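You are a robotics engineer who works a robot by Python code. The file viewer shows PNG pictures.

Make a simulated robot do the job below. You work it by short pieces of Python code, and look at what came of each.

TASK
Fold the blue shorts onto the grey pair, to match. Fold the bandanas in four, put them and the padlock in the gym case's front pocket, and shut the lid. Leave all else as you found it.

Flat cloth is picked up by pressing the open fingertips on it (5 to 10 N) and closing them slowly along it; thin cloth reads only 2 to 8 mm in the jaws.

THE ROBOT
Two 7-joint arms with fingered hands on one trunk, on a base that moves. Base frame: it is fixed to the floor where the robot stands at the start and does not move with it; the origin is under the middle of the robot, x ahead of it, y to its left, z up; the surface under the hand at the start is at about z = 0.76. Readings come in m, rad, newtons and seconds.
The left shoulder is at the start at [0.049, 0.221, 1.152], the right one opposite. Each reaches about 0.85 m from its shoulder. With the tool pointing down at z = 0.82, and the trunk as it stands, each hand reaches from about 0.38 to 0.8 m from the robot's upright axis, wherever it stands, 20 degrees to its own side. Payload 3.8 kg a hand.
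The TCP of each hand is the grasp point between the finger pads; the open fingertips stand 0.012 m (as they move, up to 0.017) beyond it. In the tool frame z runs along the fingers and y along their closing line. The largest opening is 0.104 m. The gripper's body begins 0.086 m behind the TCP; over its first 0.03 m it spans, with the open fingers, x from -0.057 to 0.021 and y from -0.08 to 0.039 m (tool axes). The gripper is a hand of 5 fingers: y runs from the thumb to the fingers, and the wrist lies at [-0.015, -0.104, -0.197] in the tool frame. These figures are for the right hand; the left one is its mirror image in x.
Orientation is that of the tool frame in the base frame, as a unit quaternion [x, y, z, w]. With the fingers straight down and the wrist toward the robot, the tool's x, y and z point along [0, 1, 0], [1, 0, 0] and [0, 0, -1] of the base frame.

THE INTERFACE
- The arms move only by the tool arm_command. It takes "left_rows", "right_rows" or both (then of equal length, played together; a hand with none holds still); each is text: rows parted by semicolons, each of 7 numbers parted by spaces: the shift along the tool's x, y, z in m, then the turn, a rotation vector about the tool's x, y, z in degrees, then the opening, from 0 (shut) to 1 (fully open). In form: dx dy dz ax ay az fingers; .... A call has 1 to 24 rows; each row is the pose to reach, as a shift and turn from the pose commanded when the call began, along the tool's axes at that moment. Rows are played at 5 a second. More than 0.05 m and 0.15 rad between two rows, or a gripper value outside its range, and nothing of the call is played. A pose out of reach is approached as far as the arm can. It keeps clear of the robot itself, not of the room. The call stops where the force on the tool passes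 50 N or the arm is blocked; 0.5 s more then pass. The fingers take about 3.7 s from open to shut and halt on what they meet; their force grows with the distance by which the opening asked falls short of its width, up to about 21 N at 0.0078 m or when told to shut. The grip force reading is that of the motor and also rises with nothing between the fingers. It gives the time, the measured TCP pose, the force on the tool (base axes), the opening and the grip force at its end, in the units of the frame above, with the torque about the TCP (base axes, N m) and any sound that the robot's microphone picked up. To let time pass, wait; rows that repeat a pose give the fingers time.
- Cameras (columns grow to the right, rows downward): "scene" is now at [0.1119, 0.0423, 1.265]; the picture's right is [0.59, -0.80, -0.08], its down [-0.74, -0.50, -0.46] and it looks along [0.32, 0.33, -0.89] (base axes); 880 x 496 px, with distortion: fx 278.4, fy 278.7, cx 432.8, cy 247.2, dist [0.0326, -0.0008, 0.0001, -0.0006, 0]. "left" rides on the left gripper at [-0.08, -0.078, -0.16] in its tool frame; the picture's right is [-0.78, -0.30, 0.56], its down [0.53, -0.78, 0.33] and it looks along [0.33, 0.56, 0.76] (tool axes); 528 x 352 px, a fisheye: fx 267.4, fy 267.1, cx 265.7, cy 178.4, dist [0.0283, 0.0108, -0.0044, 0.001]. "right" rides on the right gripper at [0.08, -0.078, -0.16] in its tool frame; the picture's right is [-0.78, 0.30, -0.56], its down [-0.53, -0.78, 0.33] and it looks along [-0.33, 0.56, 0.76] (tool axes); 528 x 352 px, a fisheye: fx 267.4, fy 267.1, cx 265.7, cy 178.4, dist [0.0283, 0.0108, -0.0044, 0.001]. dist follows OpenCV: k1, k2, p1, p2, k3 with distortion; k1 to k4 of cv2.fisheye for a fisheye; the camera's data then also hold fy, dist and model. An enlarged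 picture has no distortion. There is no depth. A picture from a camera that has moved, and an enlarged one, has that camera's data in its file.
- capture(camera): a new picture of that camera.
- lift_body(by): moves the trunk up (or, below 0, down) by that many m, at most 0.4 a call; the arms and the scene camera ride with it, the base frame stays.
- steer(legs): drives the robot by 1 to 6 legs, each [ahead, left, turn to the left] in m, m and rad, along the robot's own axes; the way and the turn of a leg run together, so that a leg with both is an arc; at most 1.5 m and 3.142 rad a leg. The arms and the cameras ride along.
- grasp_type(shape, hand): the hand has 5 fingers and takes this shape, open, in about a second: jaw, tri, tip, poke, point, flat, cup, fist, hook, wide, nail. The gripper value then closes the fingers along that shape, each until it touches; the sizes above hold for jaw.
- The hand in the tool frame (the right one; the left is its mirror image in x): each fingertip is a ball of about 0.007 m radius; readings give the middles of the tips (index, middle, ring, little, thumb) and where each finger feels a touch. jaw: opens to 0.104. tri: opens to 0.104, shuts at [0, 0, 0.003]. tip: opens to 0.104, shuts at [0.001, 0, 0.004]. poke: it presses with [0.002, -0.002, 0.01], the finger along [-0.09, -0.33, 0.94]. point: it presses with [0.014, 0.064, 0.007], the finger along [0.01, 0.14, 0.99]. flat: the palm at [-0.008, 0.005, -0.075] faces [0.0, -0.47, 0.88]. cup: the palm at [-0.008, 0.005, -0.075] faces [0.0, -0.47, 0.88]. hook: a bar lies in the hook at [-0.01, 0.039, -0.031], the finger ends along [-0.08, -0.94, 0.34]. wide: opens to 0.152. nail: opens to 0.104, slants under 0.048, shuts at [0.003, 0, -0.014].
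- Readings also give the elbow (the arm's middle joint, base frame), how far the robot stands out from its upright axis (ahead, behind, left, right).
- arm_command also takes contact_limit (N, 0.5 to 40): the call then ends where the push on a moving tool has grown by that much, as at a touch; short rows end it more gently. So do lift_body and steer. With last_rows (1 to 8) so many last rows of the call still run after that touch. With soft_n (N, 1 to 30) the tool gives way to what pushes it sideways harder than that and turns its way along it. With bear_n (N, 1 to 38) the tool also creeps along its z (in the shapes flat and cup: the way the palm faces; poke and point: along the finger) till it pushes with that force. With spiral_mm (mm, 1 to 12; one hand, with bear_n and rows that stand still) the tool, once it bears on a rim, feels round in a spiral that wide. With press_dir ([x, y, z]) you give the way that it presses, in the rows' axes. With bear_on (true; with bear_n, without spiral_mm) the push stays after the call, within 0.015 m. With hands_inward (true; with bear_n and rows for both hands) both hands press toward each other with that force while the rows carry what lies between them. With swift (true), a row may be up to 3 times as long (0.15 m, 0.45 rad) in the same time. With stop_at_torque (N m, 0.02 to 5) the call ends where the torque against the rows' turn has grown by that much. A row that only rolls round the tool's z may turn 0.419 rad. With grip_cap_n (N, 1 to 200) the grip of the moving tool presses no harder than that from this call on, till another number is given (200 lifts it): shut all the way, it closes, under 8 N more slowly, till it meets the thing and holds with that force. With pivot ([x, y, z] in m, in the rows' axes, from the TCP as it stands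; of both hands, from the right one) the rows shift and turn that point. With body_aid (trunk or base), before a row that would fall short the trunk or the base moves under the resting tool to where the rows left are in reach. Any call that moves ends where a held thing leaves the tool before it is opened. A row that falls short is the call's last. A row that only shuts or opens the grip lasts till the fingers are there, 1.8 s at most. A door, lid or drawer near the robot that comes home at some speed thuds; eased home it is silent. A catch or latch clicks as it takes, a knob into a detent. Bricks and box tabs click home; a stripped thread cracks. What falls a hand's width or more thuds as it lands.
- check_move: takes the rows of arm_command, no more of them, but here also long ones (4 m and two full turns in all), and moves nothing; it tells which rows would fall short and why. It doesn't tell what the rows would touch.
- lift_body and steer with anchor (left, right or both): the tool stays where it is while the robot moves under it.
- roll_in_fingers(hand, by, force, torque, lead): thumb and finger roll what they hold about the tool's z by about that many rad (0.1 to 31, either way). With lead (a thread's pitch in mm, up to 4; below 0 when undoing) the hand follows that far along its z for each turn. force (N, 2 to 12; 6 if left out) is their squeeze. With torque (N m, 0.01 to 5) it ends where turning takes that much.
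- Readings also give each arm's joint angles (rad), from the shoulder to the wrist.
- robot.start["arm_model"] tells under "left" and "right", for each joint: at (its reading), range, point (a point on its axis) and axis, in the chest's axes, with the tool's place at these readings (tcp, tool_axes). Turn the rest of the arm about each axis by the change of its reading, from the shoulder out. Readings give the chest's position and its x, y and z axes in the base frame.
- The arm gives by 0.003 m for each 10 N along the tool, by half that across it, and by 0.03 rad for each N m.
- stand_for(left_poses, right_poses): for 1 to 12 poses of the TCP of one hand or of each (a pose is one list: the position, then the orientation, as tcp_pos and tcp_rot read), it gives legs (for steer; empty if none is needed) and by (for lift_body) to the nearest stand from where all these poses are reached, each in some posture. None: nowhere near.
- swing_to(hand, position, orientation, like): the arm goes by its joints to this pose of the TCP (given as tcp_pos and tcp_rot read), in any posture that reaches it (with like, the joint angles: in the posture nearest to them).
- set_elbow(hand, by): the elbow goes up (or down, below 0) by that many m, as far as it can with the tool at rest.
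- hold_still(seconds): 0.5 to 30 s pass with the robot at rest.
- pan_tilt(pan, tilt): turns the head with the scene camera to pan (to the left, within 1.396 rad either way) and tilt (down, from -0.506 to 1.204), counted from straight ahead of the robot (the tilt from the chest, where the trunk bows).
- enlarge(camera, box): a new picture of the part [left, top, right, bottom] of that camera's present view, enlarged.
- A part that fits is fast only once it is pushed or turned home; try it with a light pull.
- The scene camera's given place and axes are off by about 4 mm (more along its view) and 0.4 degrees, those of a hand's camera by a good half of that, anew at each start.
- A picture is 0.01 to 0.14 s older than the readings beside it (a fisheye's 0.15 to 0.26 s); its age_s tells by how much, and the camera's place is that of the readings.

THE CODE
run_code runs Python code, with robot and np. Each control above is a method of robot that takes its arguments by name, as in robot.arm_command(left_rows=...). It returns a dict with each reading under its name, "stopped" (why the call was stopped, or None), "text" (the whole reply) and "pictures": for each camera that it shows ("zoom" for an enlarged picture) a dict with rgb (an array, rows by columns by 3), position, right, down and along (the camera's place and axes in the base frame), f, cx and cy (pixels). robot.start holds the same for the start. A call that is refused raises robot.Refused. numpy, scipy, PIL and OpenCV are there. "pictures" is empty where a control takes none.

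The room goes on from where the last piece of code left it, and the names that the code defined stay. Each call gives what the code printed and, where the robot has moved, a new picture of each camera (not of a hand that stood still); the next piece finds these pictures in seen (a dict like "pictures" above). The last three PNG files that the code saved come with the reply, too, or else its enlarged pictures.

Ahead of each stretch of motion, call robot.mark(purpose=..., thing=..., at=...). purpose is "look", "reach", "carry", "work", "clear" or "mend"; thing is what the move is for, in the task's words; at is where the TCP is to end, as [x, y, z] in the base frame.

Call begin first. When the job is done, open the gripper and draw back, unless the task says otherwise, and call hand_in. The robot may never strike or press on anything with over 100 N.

Request:
begin()

```text
The code runs in /workdir/runs/start0.
time: 0.0
left_tcp_pos: [0.3668, 0.4599, 0.9815]
left_tcp_rot: [0.709, 0.705, 0.002, -0.003]
left_wrist_force: [0.0, 0.0, 0.0]
left_moment: [0.0, 0.0, 0.0]
left_opening: 0.1035
left_finger_force: 0.0
left_shape: jaw
left_fingertips: [[-0.0064, 0.0582, 0.0035], [0.0111, 0.0594, 0.0045], [0.028, 0.0593, 0.0005], [0.0433, 0.0569, -0.019], [-0.0004, -0.0584, 0.0026]]
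left_joint angles: [-0.237, 0.84, 0.915, 2.211, 1.15, -1.614, 0.012]
left_elbow: [0.001, 0.4541, 0.98]
right_tcp_pos: [0.3629, 0.0523, 0.9855]
right_tcp_rot: [0.708, 0.706, 0.001, -0.001]
right_wrist_force: [0.0, 0.0, 0.0]
right_moment: [0.0, 0.0, 0.0]
right_opening: 0.1037
right_finger_force: 0.1
right_shape: jaw
right_fingertips: [[0.0054, 0.0579, 0.0031], [-0.0117, 0.0584, 0.0045], [-0.0281, 0.0588, -0.0007], [-0.0435, 0.0569, -0.0191], [-0.0006, -0.0587, 0.0022]]
right_joint angles: [1.904, 0.314, -1.607, 2.206, -2.019, 1.681, -1.264]
right_elbow: [0.33, -0.2841, 1.208]
trunk travel left (down, up): [-0.23, 0.226]
robot x, y, heading: [-0.0025, -0.0007, 0.005]
stands out: [0.44, 0.39, 0.52, 0.35]
chest position: [0.0097, -0.0003, 1.1573]
chest axes: [[0.9908, -0.0004, -0.1352], [0.0004, 1.0, -0.0001], [0.1352, 0.0, 0.9908]]
head pan, tilt: [0.642, 0.988]
at 0 s; pictures: scene, right, left
```

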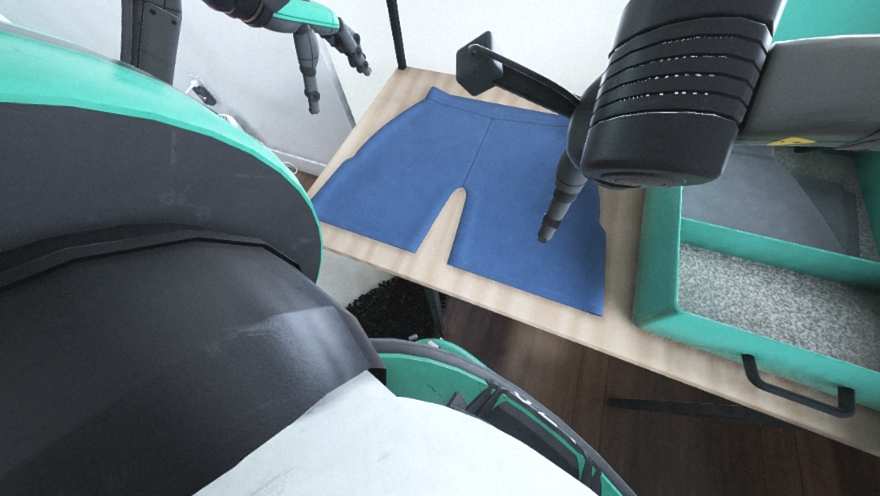

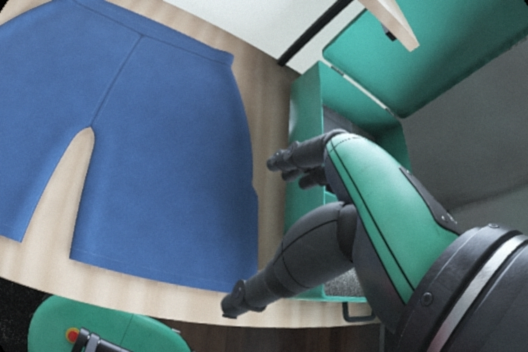

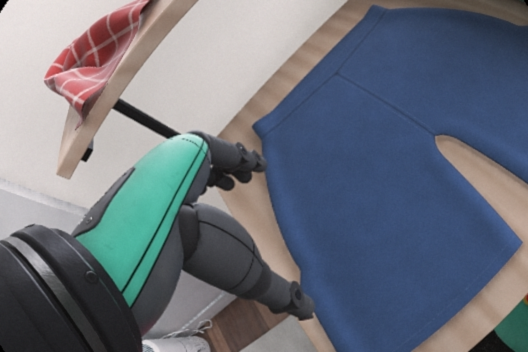

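```python
import json, os
from PIL import Image
print(robot.start.keys())
for k,v in robot.start.items():
    if k not in ('pictures','text'):
        print(k, v)
for k,p in robot.start['pictures'].items():
    print(k, {a:(b if a!='rgb' else b.shape) for a,b in p.items()})
print([m for m in dir(robot) if not m.startswith('_')])
```

```text
dict_keys(['stopped', 'text', 'time', 'left_tcp_pos', 'left_tcp_rot', 'left_wrist_force', 'left_moment', 'left_opening', 'left_finger_force', 'left_shape', 'left_fingertips', 'left_joint angles', 'left_elbow', 'right_tcp_pos', 'right_tcp_rot', 'right_wrist_force', 'right_moment', 'right_opening', 'right_finger_force', 'right_shape', 'right_fingertips', 'right_joint angles', 'right_elbow', 'trunk travel left (down, up)', 'robot x, y, heading', 'stands out', 'chest position', 'chest axes', 'head pan, tilt', 'pictures', 'arm_model'])
stopped None
time 0.0
left_tcp_pos [0.3668, 0.4599, 0.9815]
left_tcp_rot [0.709, 0.705, 0.002, -0.003]
left_wrist_force [0.0, 0.0, 0.0]
left_moment [0.0, 0.0, 0.0]
left_opening 0.1035
left_finger_force 0.0
left_shape jaw
left_fingertips [[-0.0064, 0.0582, 0.0035], [0.0111, 0.0594, 0.0045], [0.028, 0.0593, 0.0005], [0.0433, 0.0569, -0.019], [-0.0004, -0.0584, 0.0026]]
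left_joint angles [-0.237, 0.84, 0.915, 2.211, 1.15, -1.614, 0.012]
left_elbow [0.001, 0.4541, 0.98]
right_tcp_pos [0.3629, 0.0523, 0.9855]
right_tcp_rot [0.708, 0.706, 0.001, -0.001]
right_wrist_force [0.0, 0.0, 0.0]
right_moment [0.0, 0.0, 0.0]
right_opening 0.1037
right_finger_force 0.1
right_shape jaw
right_fingertips [[0.0054, 0.0579, 0.0031], [-0.0117, 0.0584, 0.0045], [-0.0281, 0.0588, -0.0007], [-0.0435, 0.0569, -0.0191], [-0.0006, -0.0587, 0.0022]]
right_joint angles [1.904, 0.314, -1.607, 2.206, -2.019, 1.681, -1.264]
right_elbow [0.33, -0.2841, 1.208]
trunk travel left (down, up) [-0.23, 0.226]
robot x, y, heading [-0.0025, -0.0007, 0.005]
stands out [0.44, 0.39, 0.52, 0.35]
chest position [0.0097, -0.0003, 1.1573]
chest axes [[0.9908, -0.0004, -0.1352], [0.0004, 1.0, -0.0001], [0.1352, 0.0, 0.9908]]
head pan, tilt [0.642, 0.988]
arm_model {'left': {'at': [-0.23684, 0.83898, 0.91525, 2.21151, 1.14947, -1.61408, 0.01187], 'range': [[-1.15192, 2.96706], [-0.40143, 2.56563], [-2.56563, 2.56563], [0.03491, 2.51327], [-2.86234, 2.86234], [-2.00713, 2.00713], [-3.00197, 3.00197]], 'point': [[0.0398, 0.152, 0.0002], [0.0398, 0.221, 0.0002], [0.026, 0.2862, -0.0567], [0.0156, 0.4539, -0.1767], [0.0962, 0.4789, -0.1075], [0.2477, 0.4744, 0.056], [0.2864, 0.4745, 0.0169]], 'axis': [[0.0, -1.0, -0.0001], [0.9721, 0.0, -0.2345], [0.1567, -0.744, 0.6496], [0.6644, -0.4073, -0.6267], [-0.6795, 0.02, -0.7334], [-0.0123, -0.9998, -0.0158], [-0.7034, -0.0025, 0.7108]], 'slides': [False, False, False, False, False, False, False], 'tcp': [0.3776, 0.4602, -0.1256], 'tool_axes': [[0.0039, 1.0, 0.0074], [0.991, -0.0049, 0.134], [0.134, 0.0068, -0.991]]}, 'right': {'at': [1.90415, 0.31398, -1.60675, 2.20679, -2.01917, 1.68005, -1.26309], 'range': [[-1.15192, 2.96706], [-0.40143, 2.56563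], [-2.56563, 2.56563], [0.03491, 2.51327], [-2.86234, 2.86234], [-2.00713, 2.00713], [-3.00197, 3.00197]], 'point': [[0.0398, -0.1522, 0.0002], [0.0398, -0.2212, 0.0002], [0.1185, -0.2482, 0.0275], [0.3112, -0.2833, 0.0931], [0.3075, -0.1744, 0.088], [0.2429, 0.037, 0.0588], [0.2817, 0.0372, 0.0197]], 'axis': [[0.0, -1.0, -0.0001], [0.3274, 0.0001, -0.9449], [0.8987, -0.3089, 0.3113], [-0.3167, 0.0341, 0.9479], [-0.2896, 0.9482, -0.1309], [-0.6767, -0.2995, -0.6726], [0.7045, 0.0022, -0.7097]], 'slides': [False, False, False, False, False, False, False], 'tcp': [0.3731, 0.0526, -0.1224], 'tool_axes': [[0.0009, 1.0, 0.004], [0.9908, -0.0014, 0.1355], [0.1355, 0.0038, -0.9908]]}}
scene {'position': array([0.1119, 0.0423, 1.265 ]), 'right': array([ 0.593 , -0.8011, -0.0809]), 'down': array([-0.737 , -0.4996, -0.4552]), 'along': array([ 0.3243,  0.3295, -0.8867]), 'f': 278.4, 'cx': 432.8, 'cy': 247.2, 'fy': 278.7, 'dist': array([ 0.0326, -0.0008,  0.0001, -0.0006,  0.    ]), 'model': 'radial', 'age_s': 0.11, 'rgb': (496, 880, 3)}
right {'position': array([0.2849, 0.1316, 1.146 ]), 'right': array([ 0.2934, -0.779 ,  0.5542]), 'down': array([-0.7777, -0.5316, -0.3354]), 'along': array([ 0.5559, -0.3326, -0.7617]), 'f': 267.4, 'cx': 265.7, 'cy': 178.4, 'fy': 267.1, 'dist': array([ 0.0283,  0.0108, -0.0044,  0.001 ]), 'model': 'fisheye', 'age_s': 0.24, 'rgb': (352, 528, 3)}
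left {'position': array([0.2887, 0.3788, 1.1405]), 'right': array([-0.3008, -0.7706, -0.562 ]), 'down': array([-0.7737,  0.5416, -0.3286]), 'along': array([ 0.5575,  0.336 , -0.7591]), 'f': 267.4, 'cx': 265.7, 'cy': 178.4, 'fy': 267.1, 'dist': array([ 0.0283,  0.0108, -0.0044,  0.001 ]), 'model': 'fisheye', 'age_s': 0.242, 'rgb': (352, 528, 3)}
['Refused', 'start']
at 0 s; pictures: none, as the robot has not moved
```

```python
import cv2
from scipy.spatial.transform import Rotation as Rot
def save(p,name,scale=1):
    im=Image.fromarray(p['rgb'])
    if scale!=1: im=im.resize((int(im.width*scale),int(im.height*scale)),Image.LANCZOS)
    im.save(name)
robot.mark(purpose='look',thing='table, case, bandanas, padlock',at=[0.3629,0.0523,0.9855])
r=robot.pan_tilt(pan=-0.5,tilt=0.65)
print(r['text'])
P={}
P['a']=robot.capture(camera='scene')['pictures']['scene']
save(P['a'],'a.png',1.6)
```

```text
time: 1.8
left_tcp_pos: [0.3669, 0.4599, 0.9815]
left_tcp_rot: [0.709, 0.705, 0.002, -0.003]
left_wrist_force: [0.2, 0.1, -0.1]
left_moment: [-0.01, 0.02, 0.0]
left_opening: 0.1035
left_finger_force: 0.1
left_shape: jaw
left_fingertips: [[-0.0064, 0.0582, 0.0035], [0.0111, 0.0594, 0.0045], [0.028, 0.0593, 0.0005], [0.0433, 0.0569, -0.019], [-0.0004, -0.0584, 0.0026]]
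left_joint angles: [-0.237, 0.84, 0.915, 2.211, 1.15, -1.614, 0.012]
left_elbow: [0.001, 0.4541, 0.98]
right_tcp_pos: [0.3629, 0.0523, 0.9855]
right_tcp_rot: [0.708, 0.706, 0.001, -0.001]
right_wrist_force: [0.0, -0.1, 0.0]
right_moment: [0.02, -0.01, 0.01]
right_opening: 0.1037
right_finger_force: 0.1
right_shape: jaw
right_fingertips: [[0.0054, 0.0579, 0.0031], [-0.0117, 0.0584, 0.0045], [-0.0281, 0.0588, -0.0007], [-0.0435, 0.0569, -0.0191], [-0.0006, -0.0587, 0.0022]]
right_joint angles: [1.904, 0.314, -1.607, 2.206, -2.019, 1.681, -1.264]
right_elbow: [0.33, -0.2841, 1.208]
trunk travel left (down, up): [-0.23, 0.226]
robot x, y, heading: [-0.0025, -0.0008, 0.005]
stands out: [0.44, 0.39, 0.52, 0.35]
chest position: [0.0096, -0.0003, 1.1573]
chest axes: [[0.9908, -0.0004, -0.1352], [0.0004, 1.0, -0.0001], [0.1352, 0.0, 0.9908]]
head pan, tilt: [-0.499, 0.649]
at 2 s; pictures: scene, a.png
```

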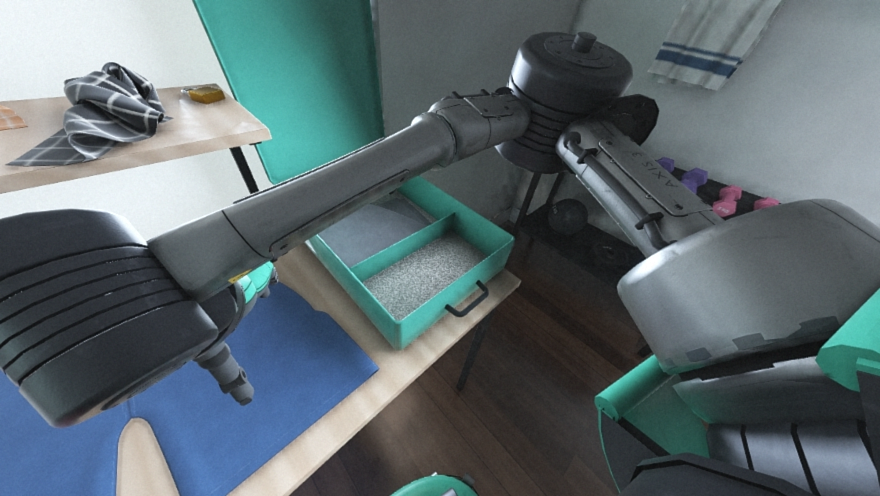

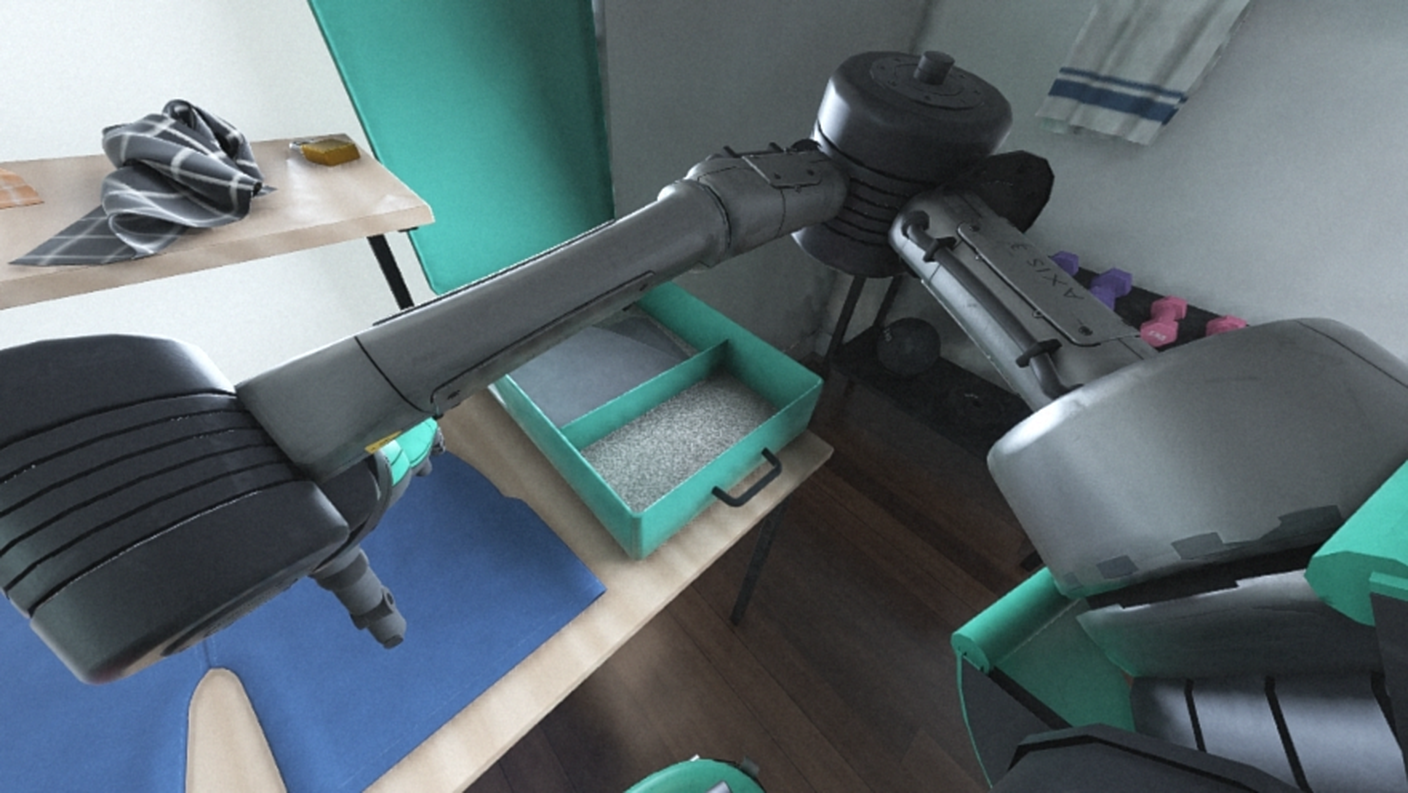

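```python
r=robot.pan_tilt(pan=0.3,tilt=0.35)
P['b']=robot.capture(camera='scene')['pictures']['scene']
save(P['b'],'b.png',1.6)
print({a:(b if a!='rgb' else b.shape) for a,b in P['b'].items()})
```

```text
{'position': array([0.152 , 0.0275, 1.3146]), 'right': array([ 0.2925, -0.9554, -0.0399]), 'down': array([-0.4523, -0.1015, -0.8861]), 'along': array([ 0.8426,  0.2772, -0.4618]), 'f': 278.4, 'cx': 432.8, 'cy': 247.2, 'fy': 278.7, 'dist': array([ 0.0326, -0.0008,  0.0001, -0.0006,  0.    ]), 'model': 'radial', 'age_s': 0.096, 'rgb': (496, 880, 3)}
at 3 s; pictures: scene, b.png
```

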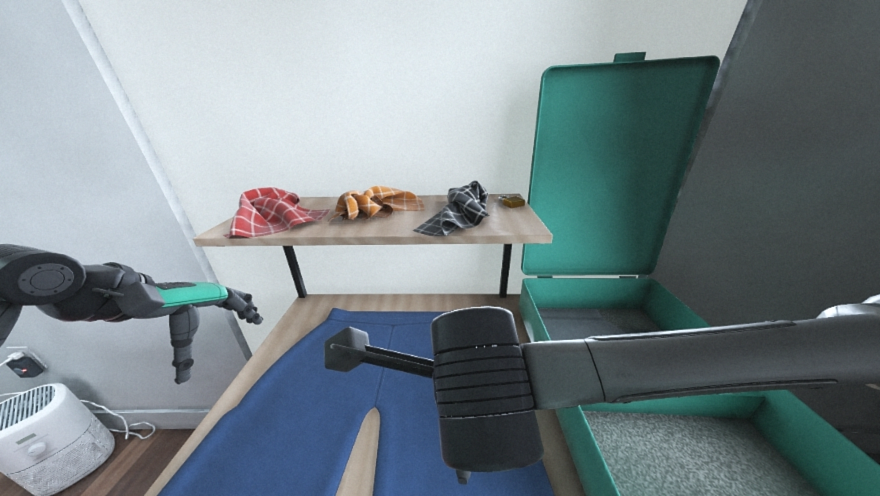

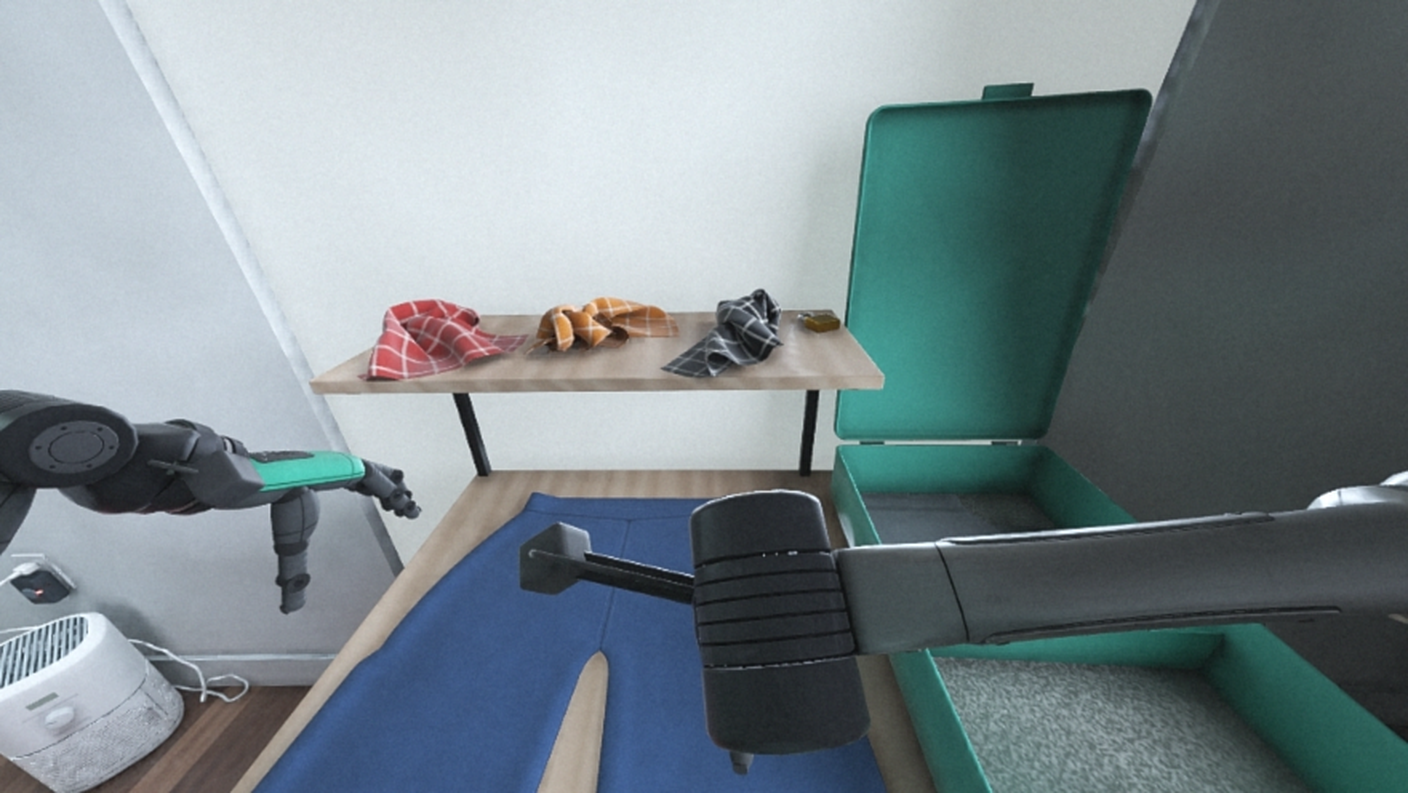

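```python
lib = r'''
import numpy as np, cv2
from PIL import Image, ImageDraw
from scipy.spatial.transform import Rotation as Rot
def Kof(p):
    return np.array([[p['f'],0,p['cx']],[0,p.get('fy',p['f']),p['cy']],[0,0,1.]])
def Rof(p):
    R=np.array([p['right'],p['down'],p['along']],float).T
    u,s,vt=np.linalg.svd(R); return u@vt
def rays(p,uv):
    uv=np.array(uv,float).reshape(-1,1,2)
    K=Kof(p); m=p.get('model'); d=p.get('dist')
    if m=='fisheye': xy=cv2.fisheye.undistortPoints(uv,K,np.array(d,float).reshape(4,1)).reshape(-1,2)
    elif m=='radial' and d is not None: xy=cv2.undistortPointsIter(uv,K,np.array(d,float),None,None,(3,50,1e-9)).reshape(-1,2)
    else: xy=(uv.reshape(-1,2)-[p['cx'],p['cy']])/[K[0,0],K[1,1]]
    v=np.c_[xy,np.ones(len(xy))]@Rof(p).T
    return v/np.linalg.norm(v,axis=1)[:,None]
def onz(p,uv,z):
    v=rays(p,uv); o=np.array(p['position'],float)
    out=o+v*((z-o[2])/v[:,2])[:,None]
    return out[0] if np.ndim(uv)==1 else out
def proj(p,X):
    one=np.ndim(X)==1
    X=np.array(X,float).reshape(-1,3); c=(X-np.array(p['position']))@Rof(p)
    K=Kof(p); m=p.get('model'); d=p.get('dist')
    if m=='fisheye':
        r=np.hypot(c[:,0],c[:,1])+1e-12; th=np.arctan2(r,c[:,2])
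        td=th*(1+d[0]*th**2+d[1]*th**4+d[2]*th**6+d[3]*th**8)
        xy=c[:,:2]*(td/r)[:,None]; xy[th>1.45]=1e3
    else:
        zz=np.maximum(c[:,2],1e-6); x=c[:,0]/zz; y=c[:,1]/zz
        if m=='radial' and d is not None:
            r2=np.minimum(x*x+y*y,9); k=1+d[0]*r2+d[1]*r2**2+d[4]*r2**3
            xy=np.c_[x*k+2*d[2]*x*y+d[3]*(r2+2*x*x), y*k+d[2]*(r2+2*y*y)+2*d[3]*x*y]
        else: xy=np.c_[x,y]
        xy[c[:,2]<=1e-3]=1e3
    uv=xy*[K[0,0],K[1,1]]+[p['cx'],p['cy']]
    return uv[0] if one else uv
def tri(*obs):
    A=np.zeros((3,3)); b=np.zeros(3); L=[]
    for p,uv in obs:
        v=rays(p,uv)[0]; o=np.array(p['position'],float); M=np.eye(3)-np.outer(v,v); A+=M; b+=M@o; L.append((M,o))
    X=np.linalg.solve(A,b)
    return X,[round(float(np.linalg.norm(M@(X-o))),4) for M,o in L]
def save(p,name,scale=1,box=None):
    im=Image.fromarray(p['rgb'] if isinstance(p,dict) else p)
    if box: im=im.crop(box)
    if scale!=1: im=im.resize((int(im.width*scale),int(im.height*scale)),Image.LANCZOS)
    im.save(name)
def crop(p,name,box,scale,step=20,gamma=1.0):
    a=p['rgb']
    if gamma!=1: a=(255*(a/255.)**gamma).astype(np.uint8)
    im=Image.fromarray(a).crop(box); im=im.resize((int(im.width*scale),int(im.height*scale)),Image.BICUBIC)
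    d=ImageDraw.Draw(im)
    for u in range(-(-box[0]//step)*step,box[2],step):
        x=(u-box[0]+.5)*scale; d.line([x,0,x,8],fill=(255,255,0)); d.text((x+2,8),str(u),fill=(255,255,0))
        for v in range(-(-box[1]//step)*step,box[3],step):
            y=(v-box[1]+.5)*scale; d.ellipse([x-1,y-1,x+1,y+1],fill=(255,255,0))
    for v in range(-(-box[1]//step)*step,box[3],step):
        y=(v-box[1]+.5)*scale; d.line([0,y,8,y],fill=(255,255,0)); d.text((10,y-5),str(v),fill=(255,255,0))
    im.save(name)
def ortho(p,z,xr,yr,res=0.001,name=None,step=0.05,marks=None,gamma=1.0,F=None):
    # picture with x up, y to the left; F: optional function mapping (x,y,z) to base frame
    xs=np.arange(xr[1],xr[0],-res); ys=np.arange(yr[1],yr[0],-res)
    Y,X=np.meshgrid(ys,xs); pts=np.c_[X.ravel(),Y.ravel(),np.full(X.size,z)]
    if F is not None: pts=F(pts)
    uv=proj(p,pts).astype(np.float32)
    a=cv2.remap(p['rgb'],uv[:,0].reshape(X.shape),uv[:,1].reshape(X.shape),cv2.INTER_CUBIC)
    if gamma!=1: a=(255*(a/255.)**gamma).astype(np.uint8)
    if name:
        im=Image.fromarray(a); d=ImageDraw.Draw(im)
        gx=np.arange(np.ceil(xr[0]/step)*step,xr[1]+1e-9,step); gy=np.arange(np.ceil(yr[0]/step)*step,yr[1]+1e-9,step)
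        for x in gx:
            v=(xr[1]-x)/res; d.text((2,v-5),'%.2f'%x,fill=(255,255,0))
            for y in gy:
                u=(yr[1]-y)/res; d.line([u-3,v,u+3,v],fill=(255,255,0)); d.line([u,v-3,u,v+3],fill=(255,255,0))
        for y in gy: d.text(((yr[1]-y)/res-10,2),'%.2f'%y,fill=(255,255,0))
        for m in (marks or []):
            u=(yr[1]-m[1])/res; v=(xr[1]-m[0])/res; d.ellipse([u-4,v-4,u+4,v+4],outline=(255,0,255))
        im.save(name)
    return a
'''
open('lib.py','w').write(lib); exec(lib)
np.set_printoptions(precision=4,suppress=True,linewidth=150)
P['s']=robot.start['pictures']['scene']; P['l0']=robot.start['pictures']['left']; P['r0']=robot.start['pictures']['right']
for k in ['s','a','b']:
    ortho(P[k],0.76,(0.1,1.05),(-0.55,0.8),0.00125,'o_%s.png'%k,step=0.1)
```

```text
at 3 s; pictures: o_s.png, o_a.png, o_b.png
```

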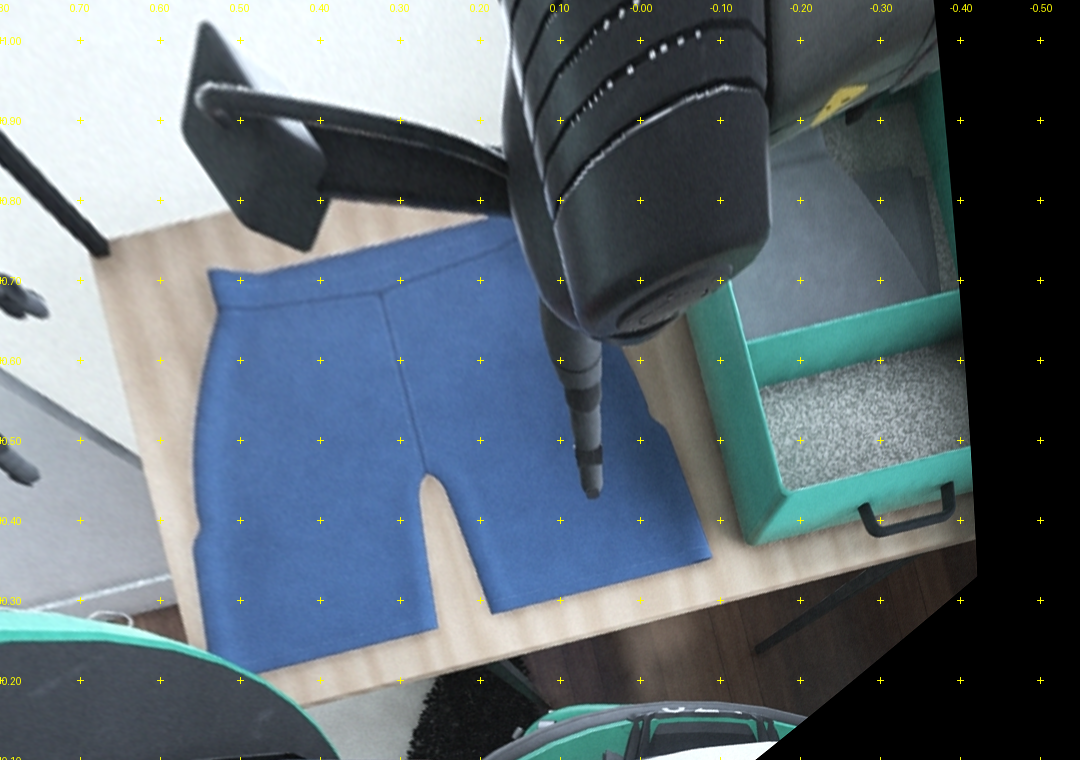

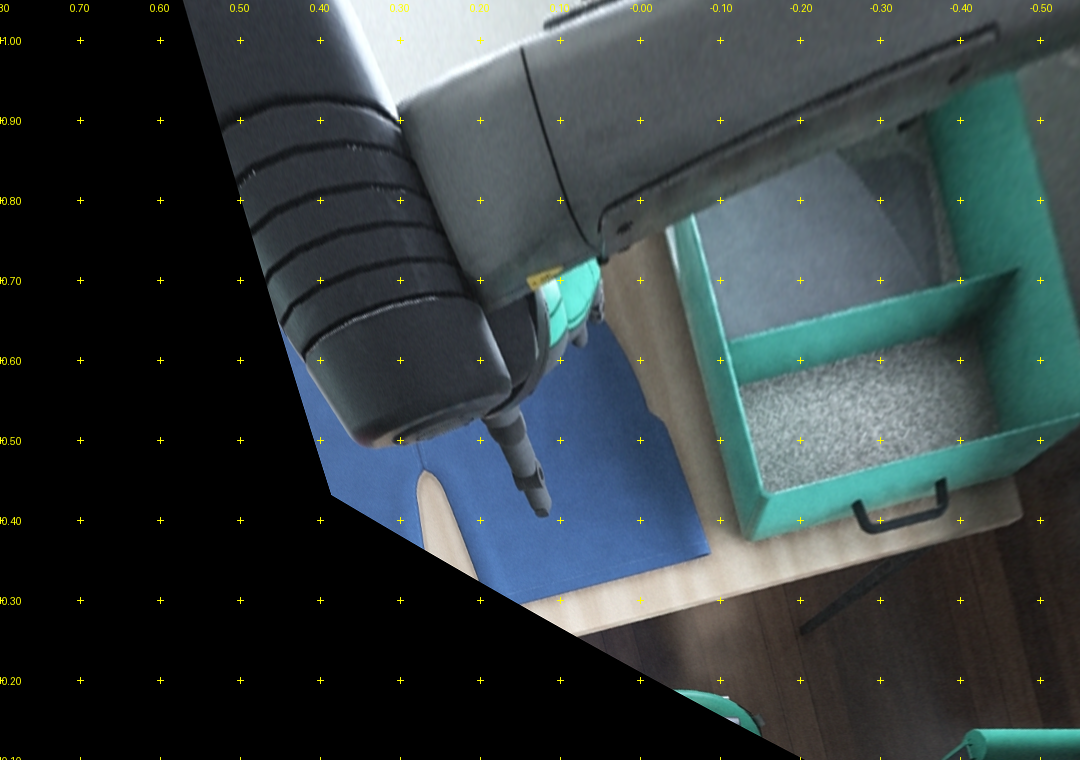

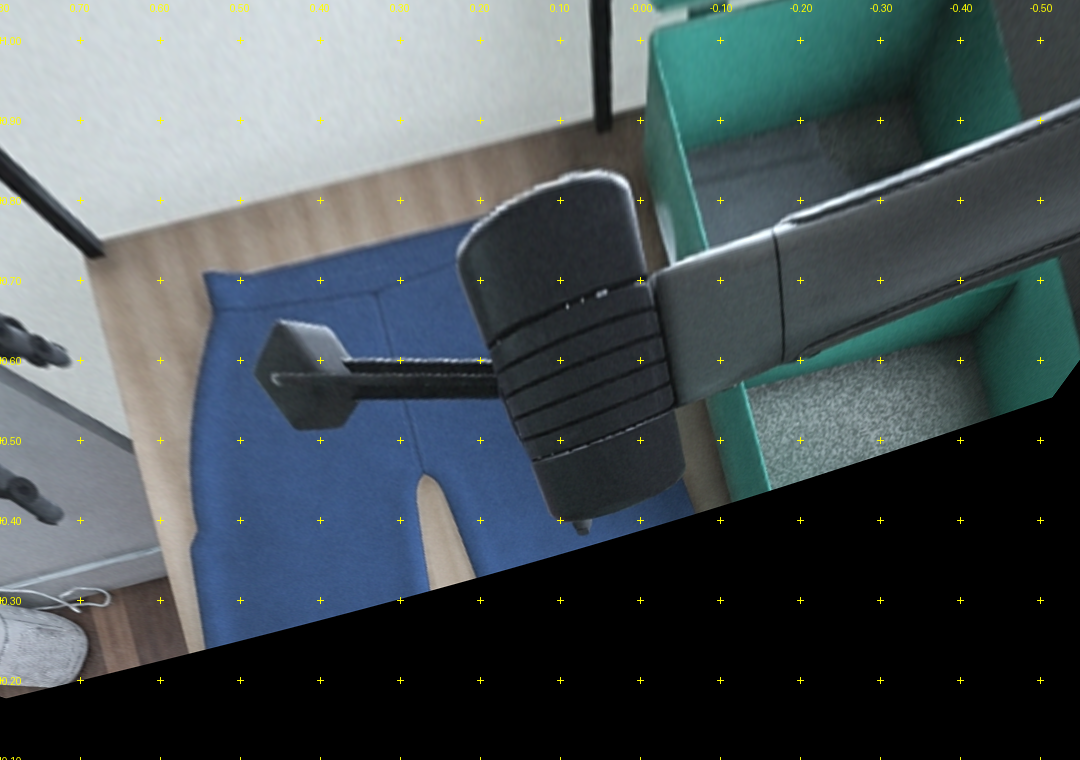

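```python
Z={}
Z['red']=robot.enlarge(camera='scene',box=[195,160,345,260])['pictures']['zoom']
Z['or']=robot.enlarge(camera='scene',box=[305,160,455,260])['pictures']['zoom']
Z['blk']=robot.enlarge(camera='scene',box=[405,160,555,260])['pictures']['zoom']
print({a:(b if a!='rgb' else b.shape) for a,b in Z['red'].items()})
```

```text
{'position': array([0.152 , 0.0275, 1.3146]), 'right': array([ 0.2925, -0.9554, -0.0399]), 'down': array([-0.4523, -0.1015, -0.8861]), 'along': array([ 0.8426,  0.2772, -0.4618]), 'f': 1394.4, 'cx': 1239.7, 'cy': 433.4, 'age_s': 0.096, 'rgb': (497, 880, 3)}
at 3 s; pictures: 008_zoom.png, 009_zoom.png, 010_zoom.png
```

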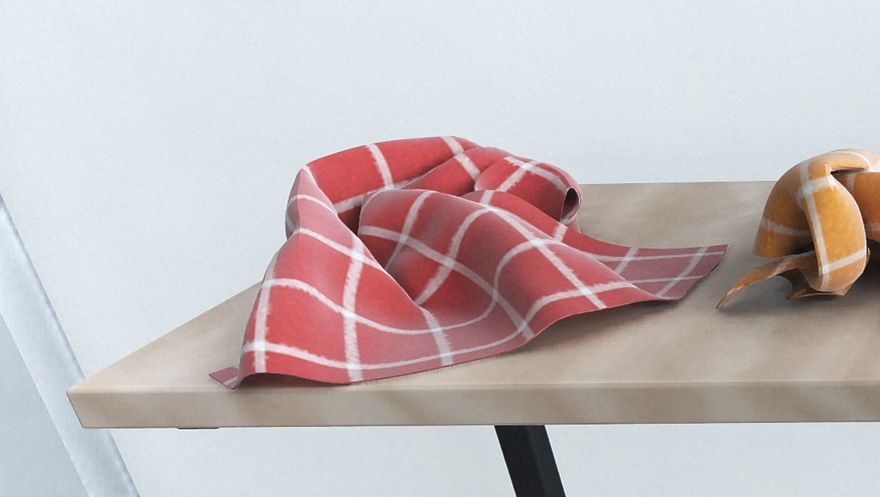

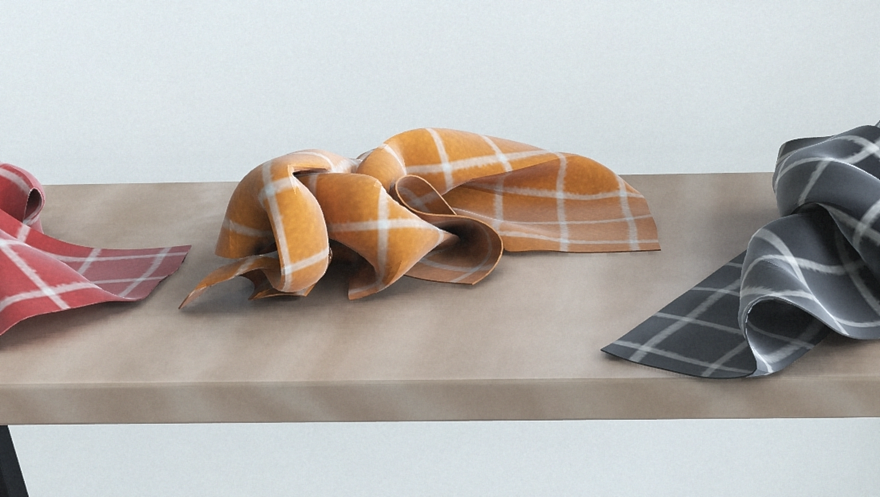

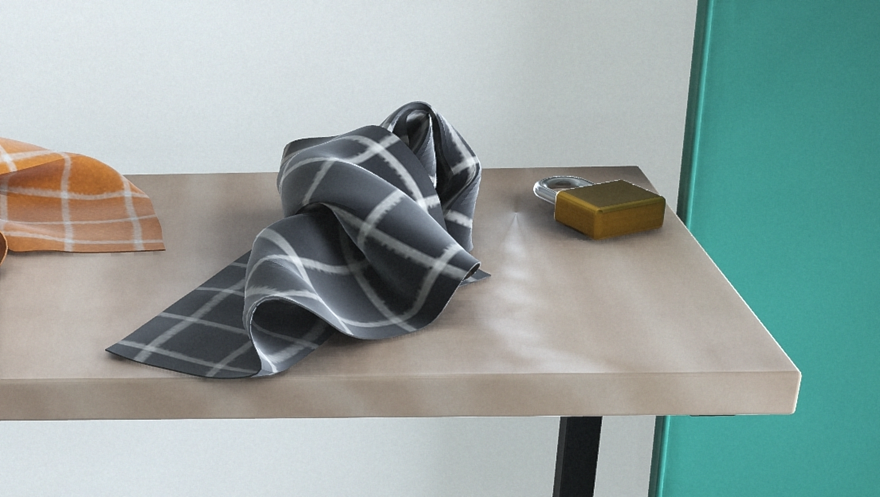

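```python
Z['r1']=robot.enlarge(camera='right',box=[270,0,500,150])['pictures']['zoom']
Z['l1']=robot.enlarge(camera='left',box=[20,0,260,200])['pictures']['zoom']
Z['lid']=robot.enlarge(camera='scene',box=[490,35,760,345])['pictures']['zoom']
```

```text
at 3 s; pictures: 011_zoom.png, 012_zoom.png, 013_zoom.png
```

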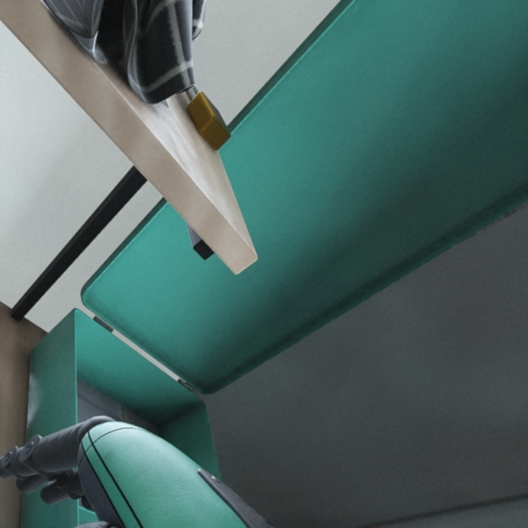

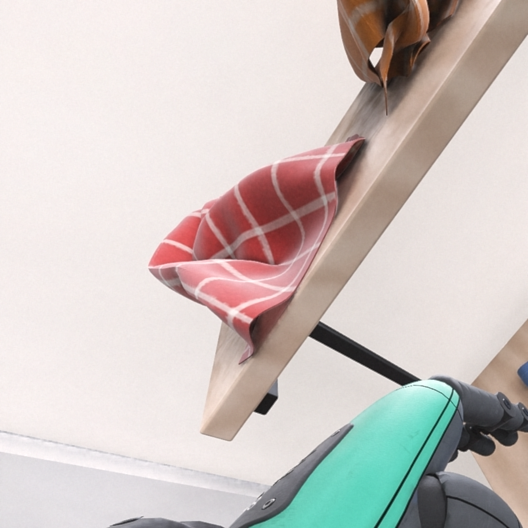

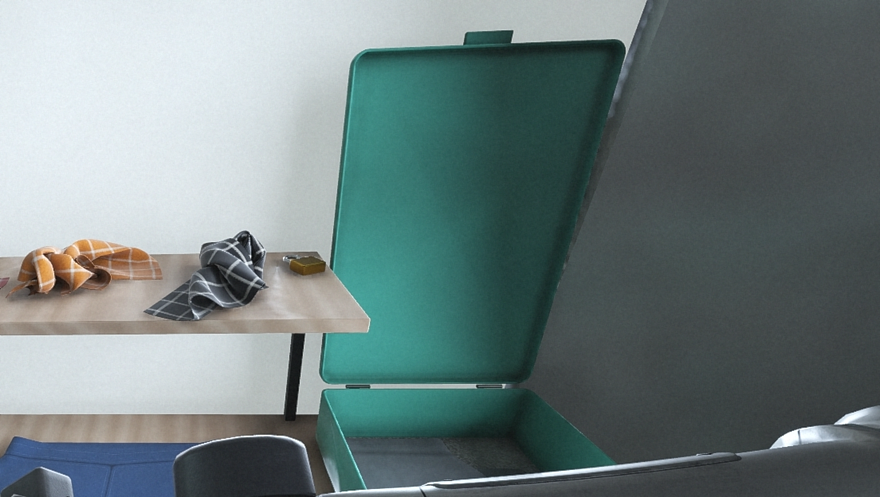

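```python
TH=np.radians(14.2)
def T(X):
    X=np.array(X,float); c,s=np.cos(TH),np.sin(TH)
    Y=X.copy(); Y[...,0]=X[...,0]*c+X[...,1]*s; Y[...,1]=-X[...,0]*s+X[...,1]*c; return Y
def B(X):
    X=np.array(X,float); c,s=np.cos(TH),np.sin(TH)
    Y=X.copy(); Y[...,0]=X[...,0]*c-X[...,1]*s; Y[...,1]=X[...,0]*s+X[...,1]*c; return Y
def show(n,*o):
    X,e=tri(*o); print(n,'base',X,'T',T(X),e); return X
show('shelf FR top',(Z['blk'],(801,373)),(Z['r1'],(257,258)))
show('shelf FL top',(Z['red'],(67,392)),(Z['l1'],(201,432)))
show('red corner L',(Z['red'],(209,375)),(Z['l1'],(238,364)))
show('orange tip',(Z['or'],(179,309)),(Z['l1'],(387,115)))
show('case back-left top',(Z['lid'],(323,391)),(Z['r1'],(75,309)))
show('case back-right top',(Z['lid'],(528,390)),(Z['r1'],(204,401)))
show('post foot',(Z['lid'],(290,420)),(Z['r1'],(16,317)))
show('crotch',(P['s'],(461,187)),(P['l0'],(436,136)),(P['r0'],(90,127)))
show('waist L',(P['s'],(433,87)),(P['l0'],(252,125)))
show('waist R',(P['r0'],(233,55)),(P['l0'],(373,5)))
show('hem inner R',(P['s'],(448,264)),(P['r0'],(69,259)))
show('hem inner L',(P['s'],(416,253)),(P['r0'],(22,242)),(P['l0'],(522,242)))
for k in ['l0','r0']:
    ortho(P[k],0.76,(0.2,0.95),(-0.6,0.55),0.00125,'o_%s.png'%k,step=0.1,F=B)
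ortho(P['s'],0.76,(0.2,0.95),(-0.6,0.55),0.00125,'o_s.png',step=0.1,F=B)
```

```text
shelf FR top base [ 0.6533 -0.0355  1.0931] T [ 0.6247 -0.1946  1.0931] [0.0024, 0.0024]
shelf FL top base [0.4903 0.6282 1.0916] T [0.6294 0.4888 1.0916] [0.0002, 0.0002]
red corner L base [0.5122 0.5787 1.0939] T [0.6385 0.4353 1.0939] [0.0002, 0.0002]
orange tip base [0.6184 0.4162 1.092 ] T [0.7016 0.2518 1.092 ] [0.0009, 0.0009]
case back-left top base [ 0.82   -0.0047  0.8817] T [ 0.7938 -0.2057  0.8817] [0.002, 0.002]
case back-right top base [ 0.9121 -0.3236  0.878 ] T [ 0.8048 -0.5374  0.878 ] [0.0054, 0.0054]
post foot base [0.8549 0.0447 0.7871] T [ 0.8397 -0.1664  0.7871] [0.0027, 0.0027]
crotch base [0.4557 0.266  0.7612] T [0.5071 0.1461 0.7612] [0.0015, 0.0035, 0.0041]
waist L base [0.7025 0.5294 0.7656] T [0.8109 0.3409 0.7656] [0.0009, 0.0009]
waist R base [0.7881 0.1507 0.7683] T [ 0.801  -0.0472  0.7683] [0.0046, 0.0046]
hem inner R base [0.2836 0.182  0.7607] T [0.3196 0.1069 0.7607] [0.0007, 0.0007]
hem inner L base [0.2652 0.2512 0.7564] T [0.3187 0.1784 0.7564] [0.0025, 0.0033, 0.0051]
at 3 s; pictures: o_l0.png, o_r0.png, o_s.png
```

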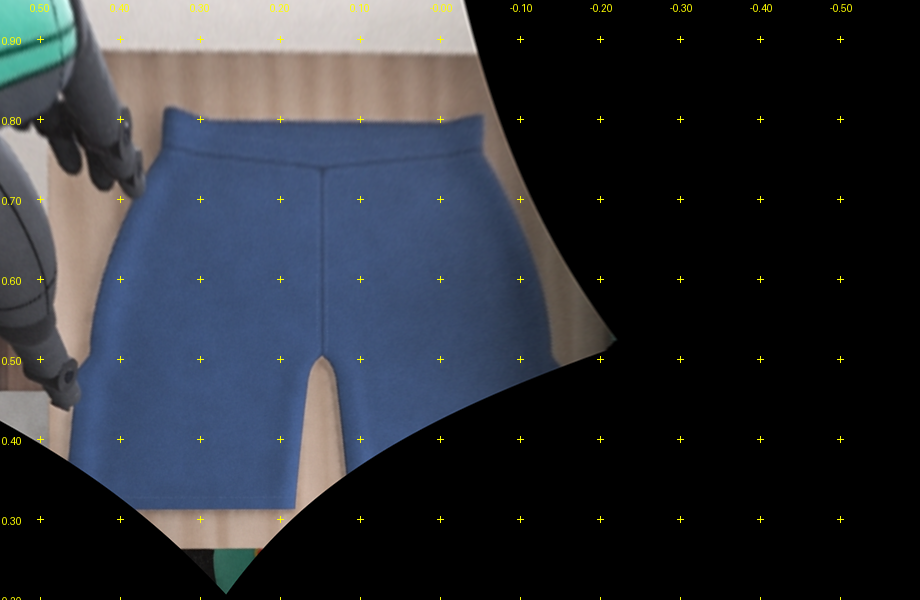

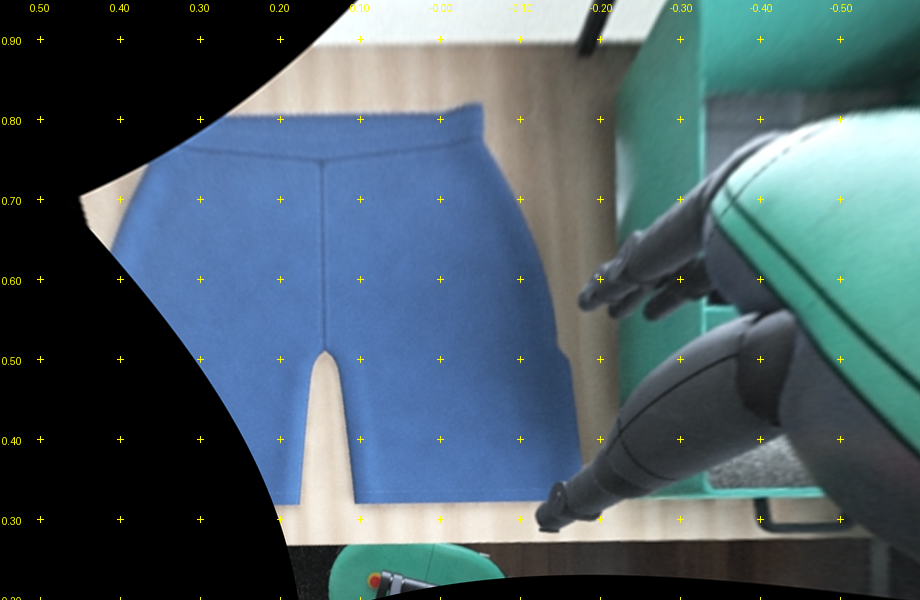

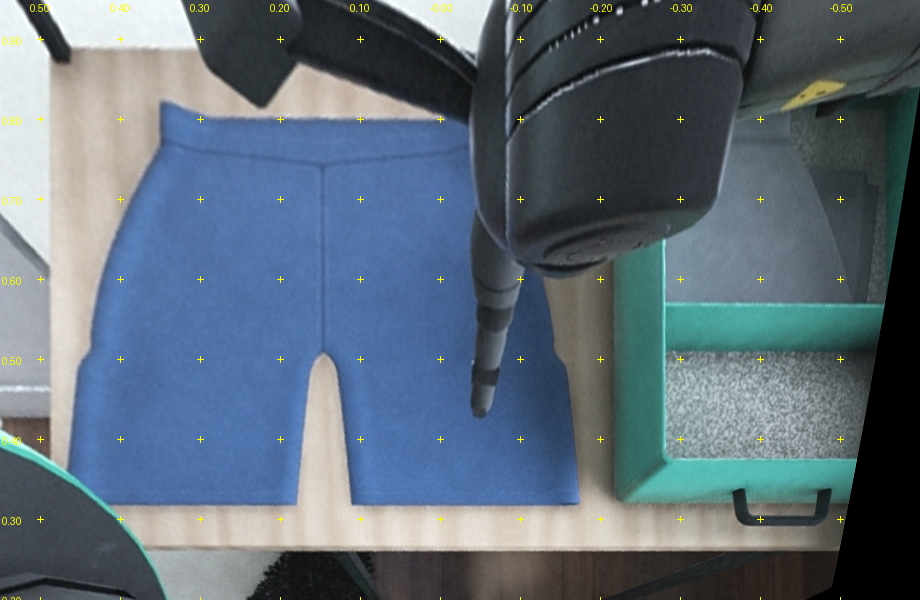

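```python
lib2 = r'''
from scipy.optimize import least_squares
AM=robot.start['arm_model']
def rod(ax,t):
    K=np.array([[0,-ax[2],ax[1]],[ax[2],0,-ax[0]],[-ax[1],ax[0],0]]); return np.eye(3)+np.sin(t)*K+(1-np.cos(t))*K@K
def orth(R):
    u,s,vt=np.linalg.svd(R); return u@vt
_AM={h:dict(at=np.array(AM[h]['at']),rng=np.array(AM[h]['range']),pt=np.array(AM[h]['point']),ax=np.array(AM[h]['axis'])/np.linalg.norm(AM[h]['axis'],axis=1)[:,None],tcp=np.array(AM[h]['tcp']),R=orth(np.array(AM[h]['tool_axes']).T)) for h in AM}
def fk(h,q,ch):
    m=_AM[h]; R=ch[1].copy(); t=ch[0].copy(); pts=[]; axs=[]
    for i in range(7):
        pts.append(R@m['pt'][i]+t); axs.append(R@m['ax'][i])
        Ri=rod(m['ax'][i],q[i]-m['at'][i]); t=t+R@(m['pt'][i]-Ri@m['pt'][i]); R=R@Ri
    return R@m['tcp']+t, R@m['R'], np.array(pts), np.array(axs)
def chest_of(r): return (np.array(r['chest position'],float),orth(np.array(r['chest axes'],float).T))
def ik(h,p,R,ch,q0,it=80,margin=0.05,pull=0.0):
    m=_AM[h]; q=np.array(q0,float).copy(); lo=m['rng'][:,0]+margin; hi=m['rng'][:,1]-margin
    for k in range(it):
        pp,RR,pts,axs=fk(h,q,ch)
        e=np.r_[p-pp,0.3*Rot.from_matrix(R@RR.T).as_rotvec()]
        if np.linalg.norm(e)<2e-4: break
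        J=np.vstack([np.cross(axs,pp-pts).T,0.3*axs.T])
        free=np.ones(7)
        for _ in range(3):
            Jf=J*free; dq=Jf.T@np.linalg.solve(Jf@Jf.T+1e-4*np.eye(6),e)
            bad=((q<=lo+1e-6)&(dq<0))|((q>=hi-1e-6)&(dq>0))
            if not bad.any(): break
            free[bad]=0
        n=np.abs(dq).max()
        if n>0.3: dq*=0.3/n
        q=np.clip(q+dq,lo,hi)
    return q,float(np.linalg.norm(e))
def Rz(d): return Rot.from_euler('z',d,degrees=True).as_matrix()
def Ry(d): return Rot.from_euler('y',d,degrees=True).as_matrix()
def Rx(d): return Rot.from_euler('x',d,degrees=True).as_matrix()
R0=np.array([[0,1,0],[1,0,0],[0,0,-1.]]).T
def ori(yaw=0,pitch=0,roll=0):
    # in table frame: yaw to the left; pitch>0 points the fingers forward; roll>0 points them to the left
    return Rz(np.degrees(TH))@Rz(yaw)@Ry(-pitch)@Rx(roll)@R0
def chest_at(a,b,hd,dz=0,lean=None):
    # robot at table-frame (a,b), heading hd degrees in the table frame
    Rr=Rz(np.degrees(TH)+hd); p=B([a,b,0])+Rr@np.array([0.0122,0.0004,1.1573+dz])
    return (p,Rr@Ry(7.77 if lean is None else lean))
'''
open('lib2.py','w').write(lib2); exec(lib2)
S=robot.start; ch=chest_of(S)
for h in ['left','right']:
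    p,R,pts,axs=fk(h,S[h+'_joint angles'],ch); print(p,S[h+'_tcp_pos']); print(pts); print(S[h+'_elbow'])
    print('wrist in tool',R.T@(pts[5]-p), R.T@axs[6])
print(robot.check_move(right_rows='0 0 0.2 0 0 0 1')['text'])
```

```text
[0.3671 0.4597 0.9818] [0.3668, 0.4599, 0.9815]
[[0.0492 0.1517 1.1521]
 [0.0492 0.2207 1.1521]
 [0.0279 0.2859 1.0976]
 [0.0015 0.4538 0.9803]
 [0.0908 0.4787 1.0379]
 [0.2631 0.474  1.1794]
 [0.2961 0.4741 1.1354]]
[0.001, 0.4541, 0.98]
wrist in tool [ 0.015  -0.1045 -0.1973] [-0.     -0.6018 -0.7986]
[0.3631 0.0519 0.9855] [0.3629, 0.0523, 0.9855]
[[ 0.0491 -0.1525  1.1521]
 [ 0.0491 -0.2215  1.1521]
 [ 0.1307 -0.2485  1.1685]
 [ 0.3305 -0.2837  1.2074]
 [ 0.3263 -0.1748  1.2029]
 [ 0.2586  0.0367  1.1827]
 [ 0.2918  0.0368  1.1387]]
[0.33, -0.2841, 1.208]
wrist in tool [-0.015  -0.1044 -0.1972] [0.     0.6018 0.7986]
every row is in reach
right fingertips at the last pose, as now bent (base frame): [[0.421, 0.059, 0.783], [0.422, 0.042, 0.782], [0.422, 0.025, 0.786], [0.42, 0.01, 0.805], [0.304, 0.053, 0.784]]
at 3 s; pictures: scene
```

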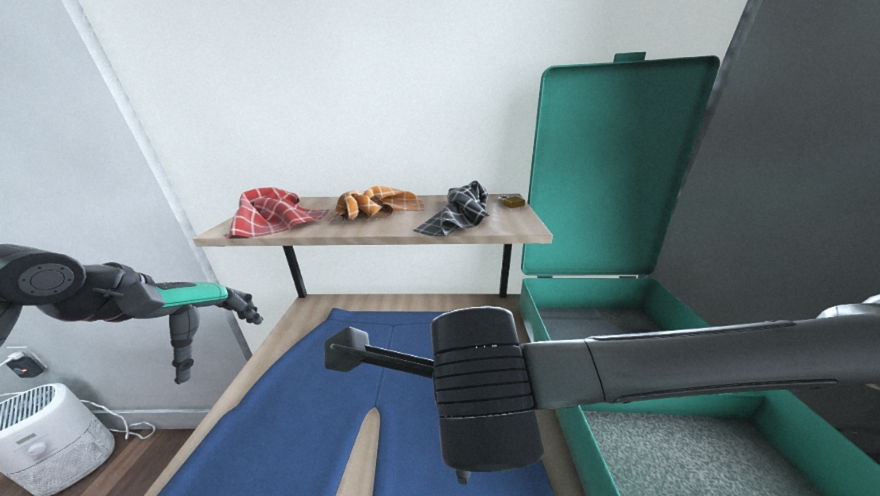

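```python
robot.mark(purpose='look',thing='grey pair of shorts',at=[0.3629,0.0523,0.9855])
r=robot.pan_tilt(pan=-0.15,tilt=0.62)
P['c']=robot.capture(camera='scene')['pictures']['scene']
c=proj(P['c'],B([0.66,-0.38,0.78])); print(c)
Z['grey']=robot.enlarge(camera='scene',box=[int(c[0]-110),int(c[1]-65),int(c[0]+110),int(c[1]+65)])['pictures']['zoom']
save((255*(Z['grey']['rgb']/255.)**0.7).astype(np.uint8),'g.png',1.5)
```

```text
[465.0575 231.8552]
at 5 s; pictures: scene, g.png
```

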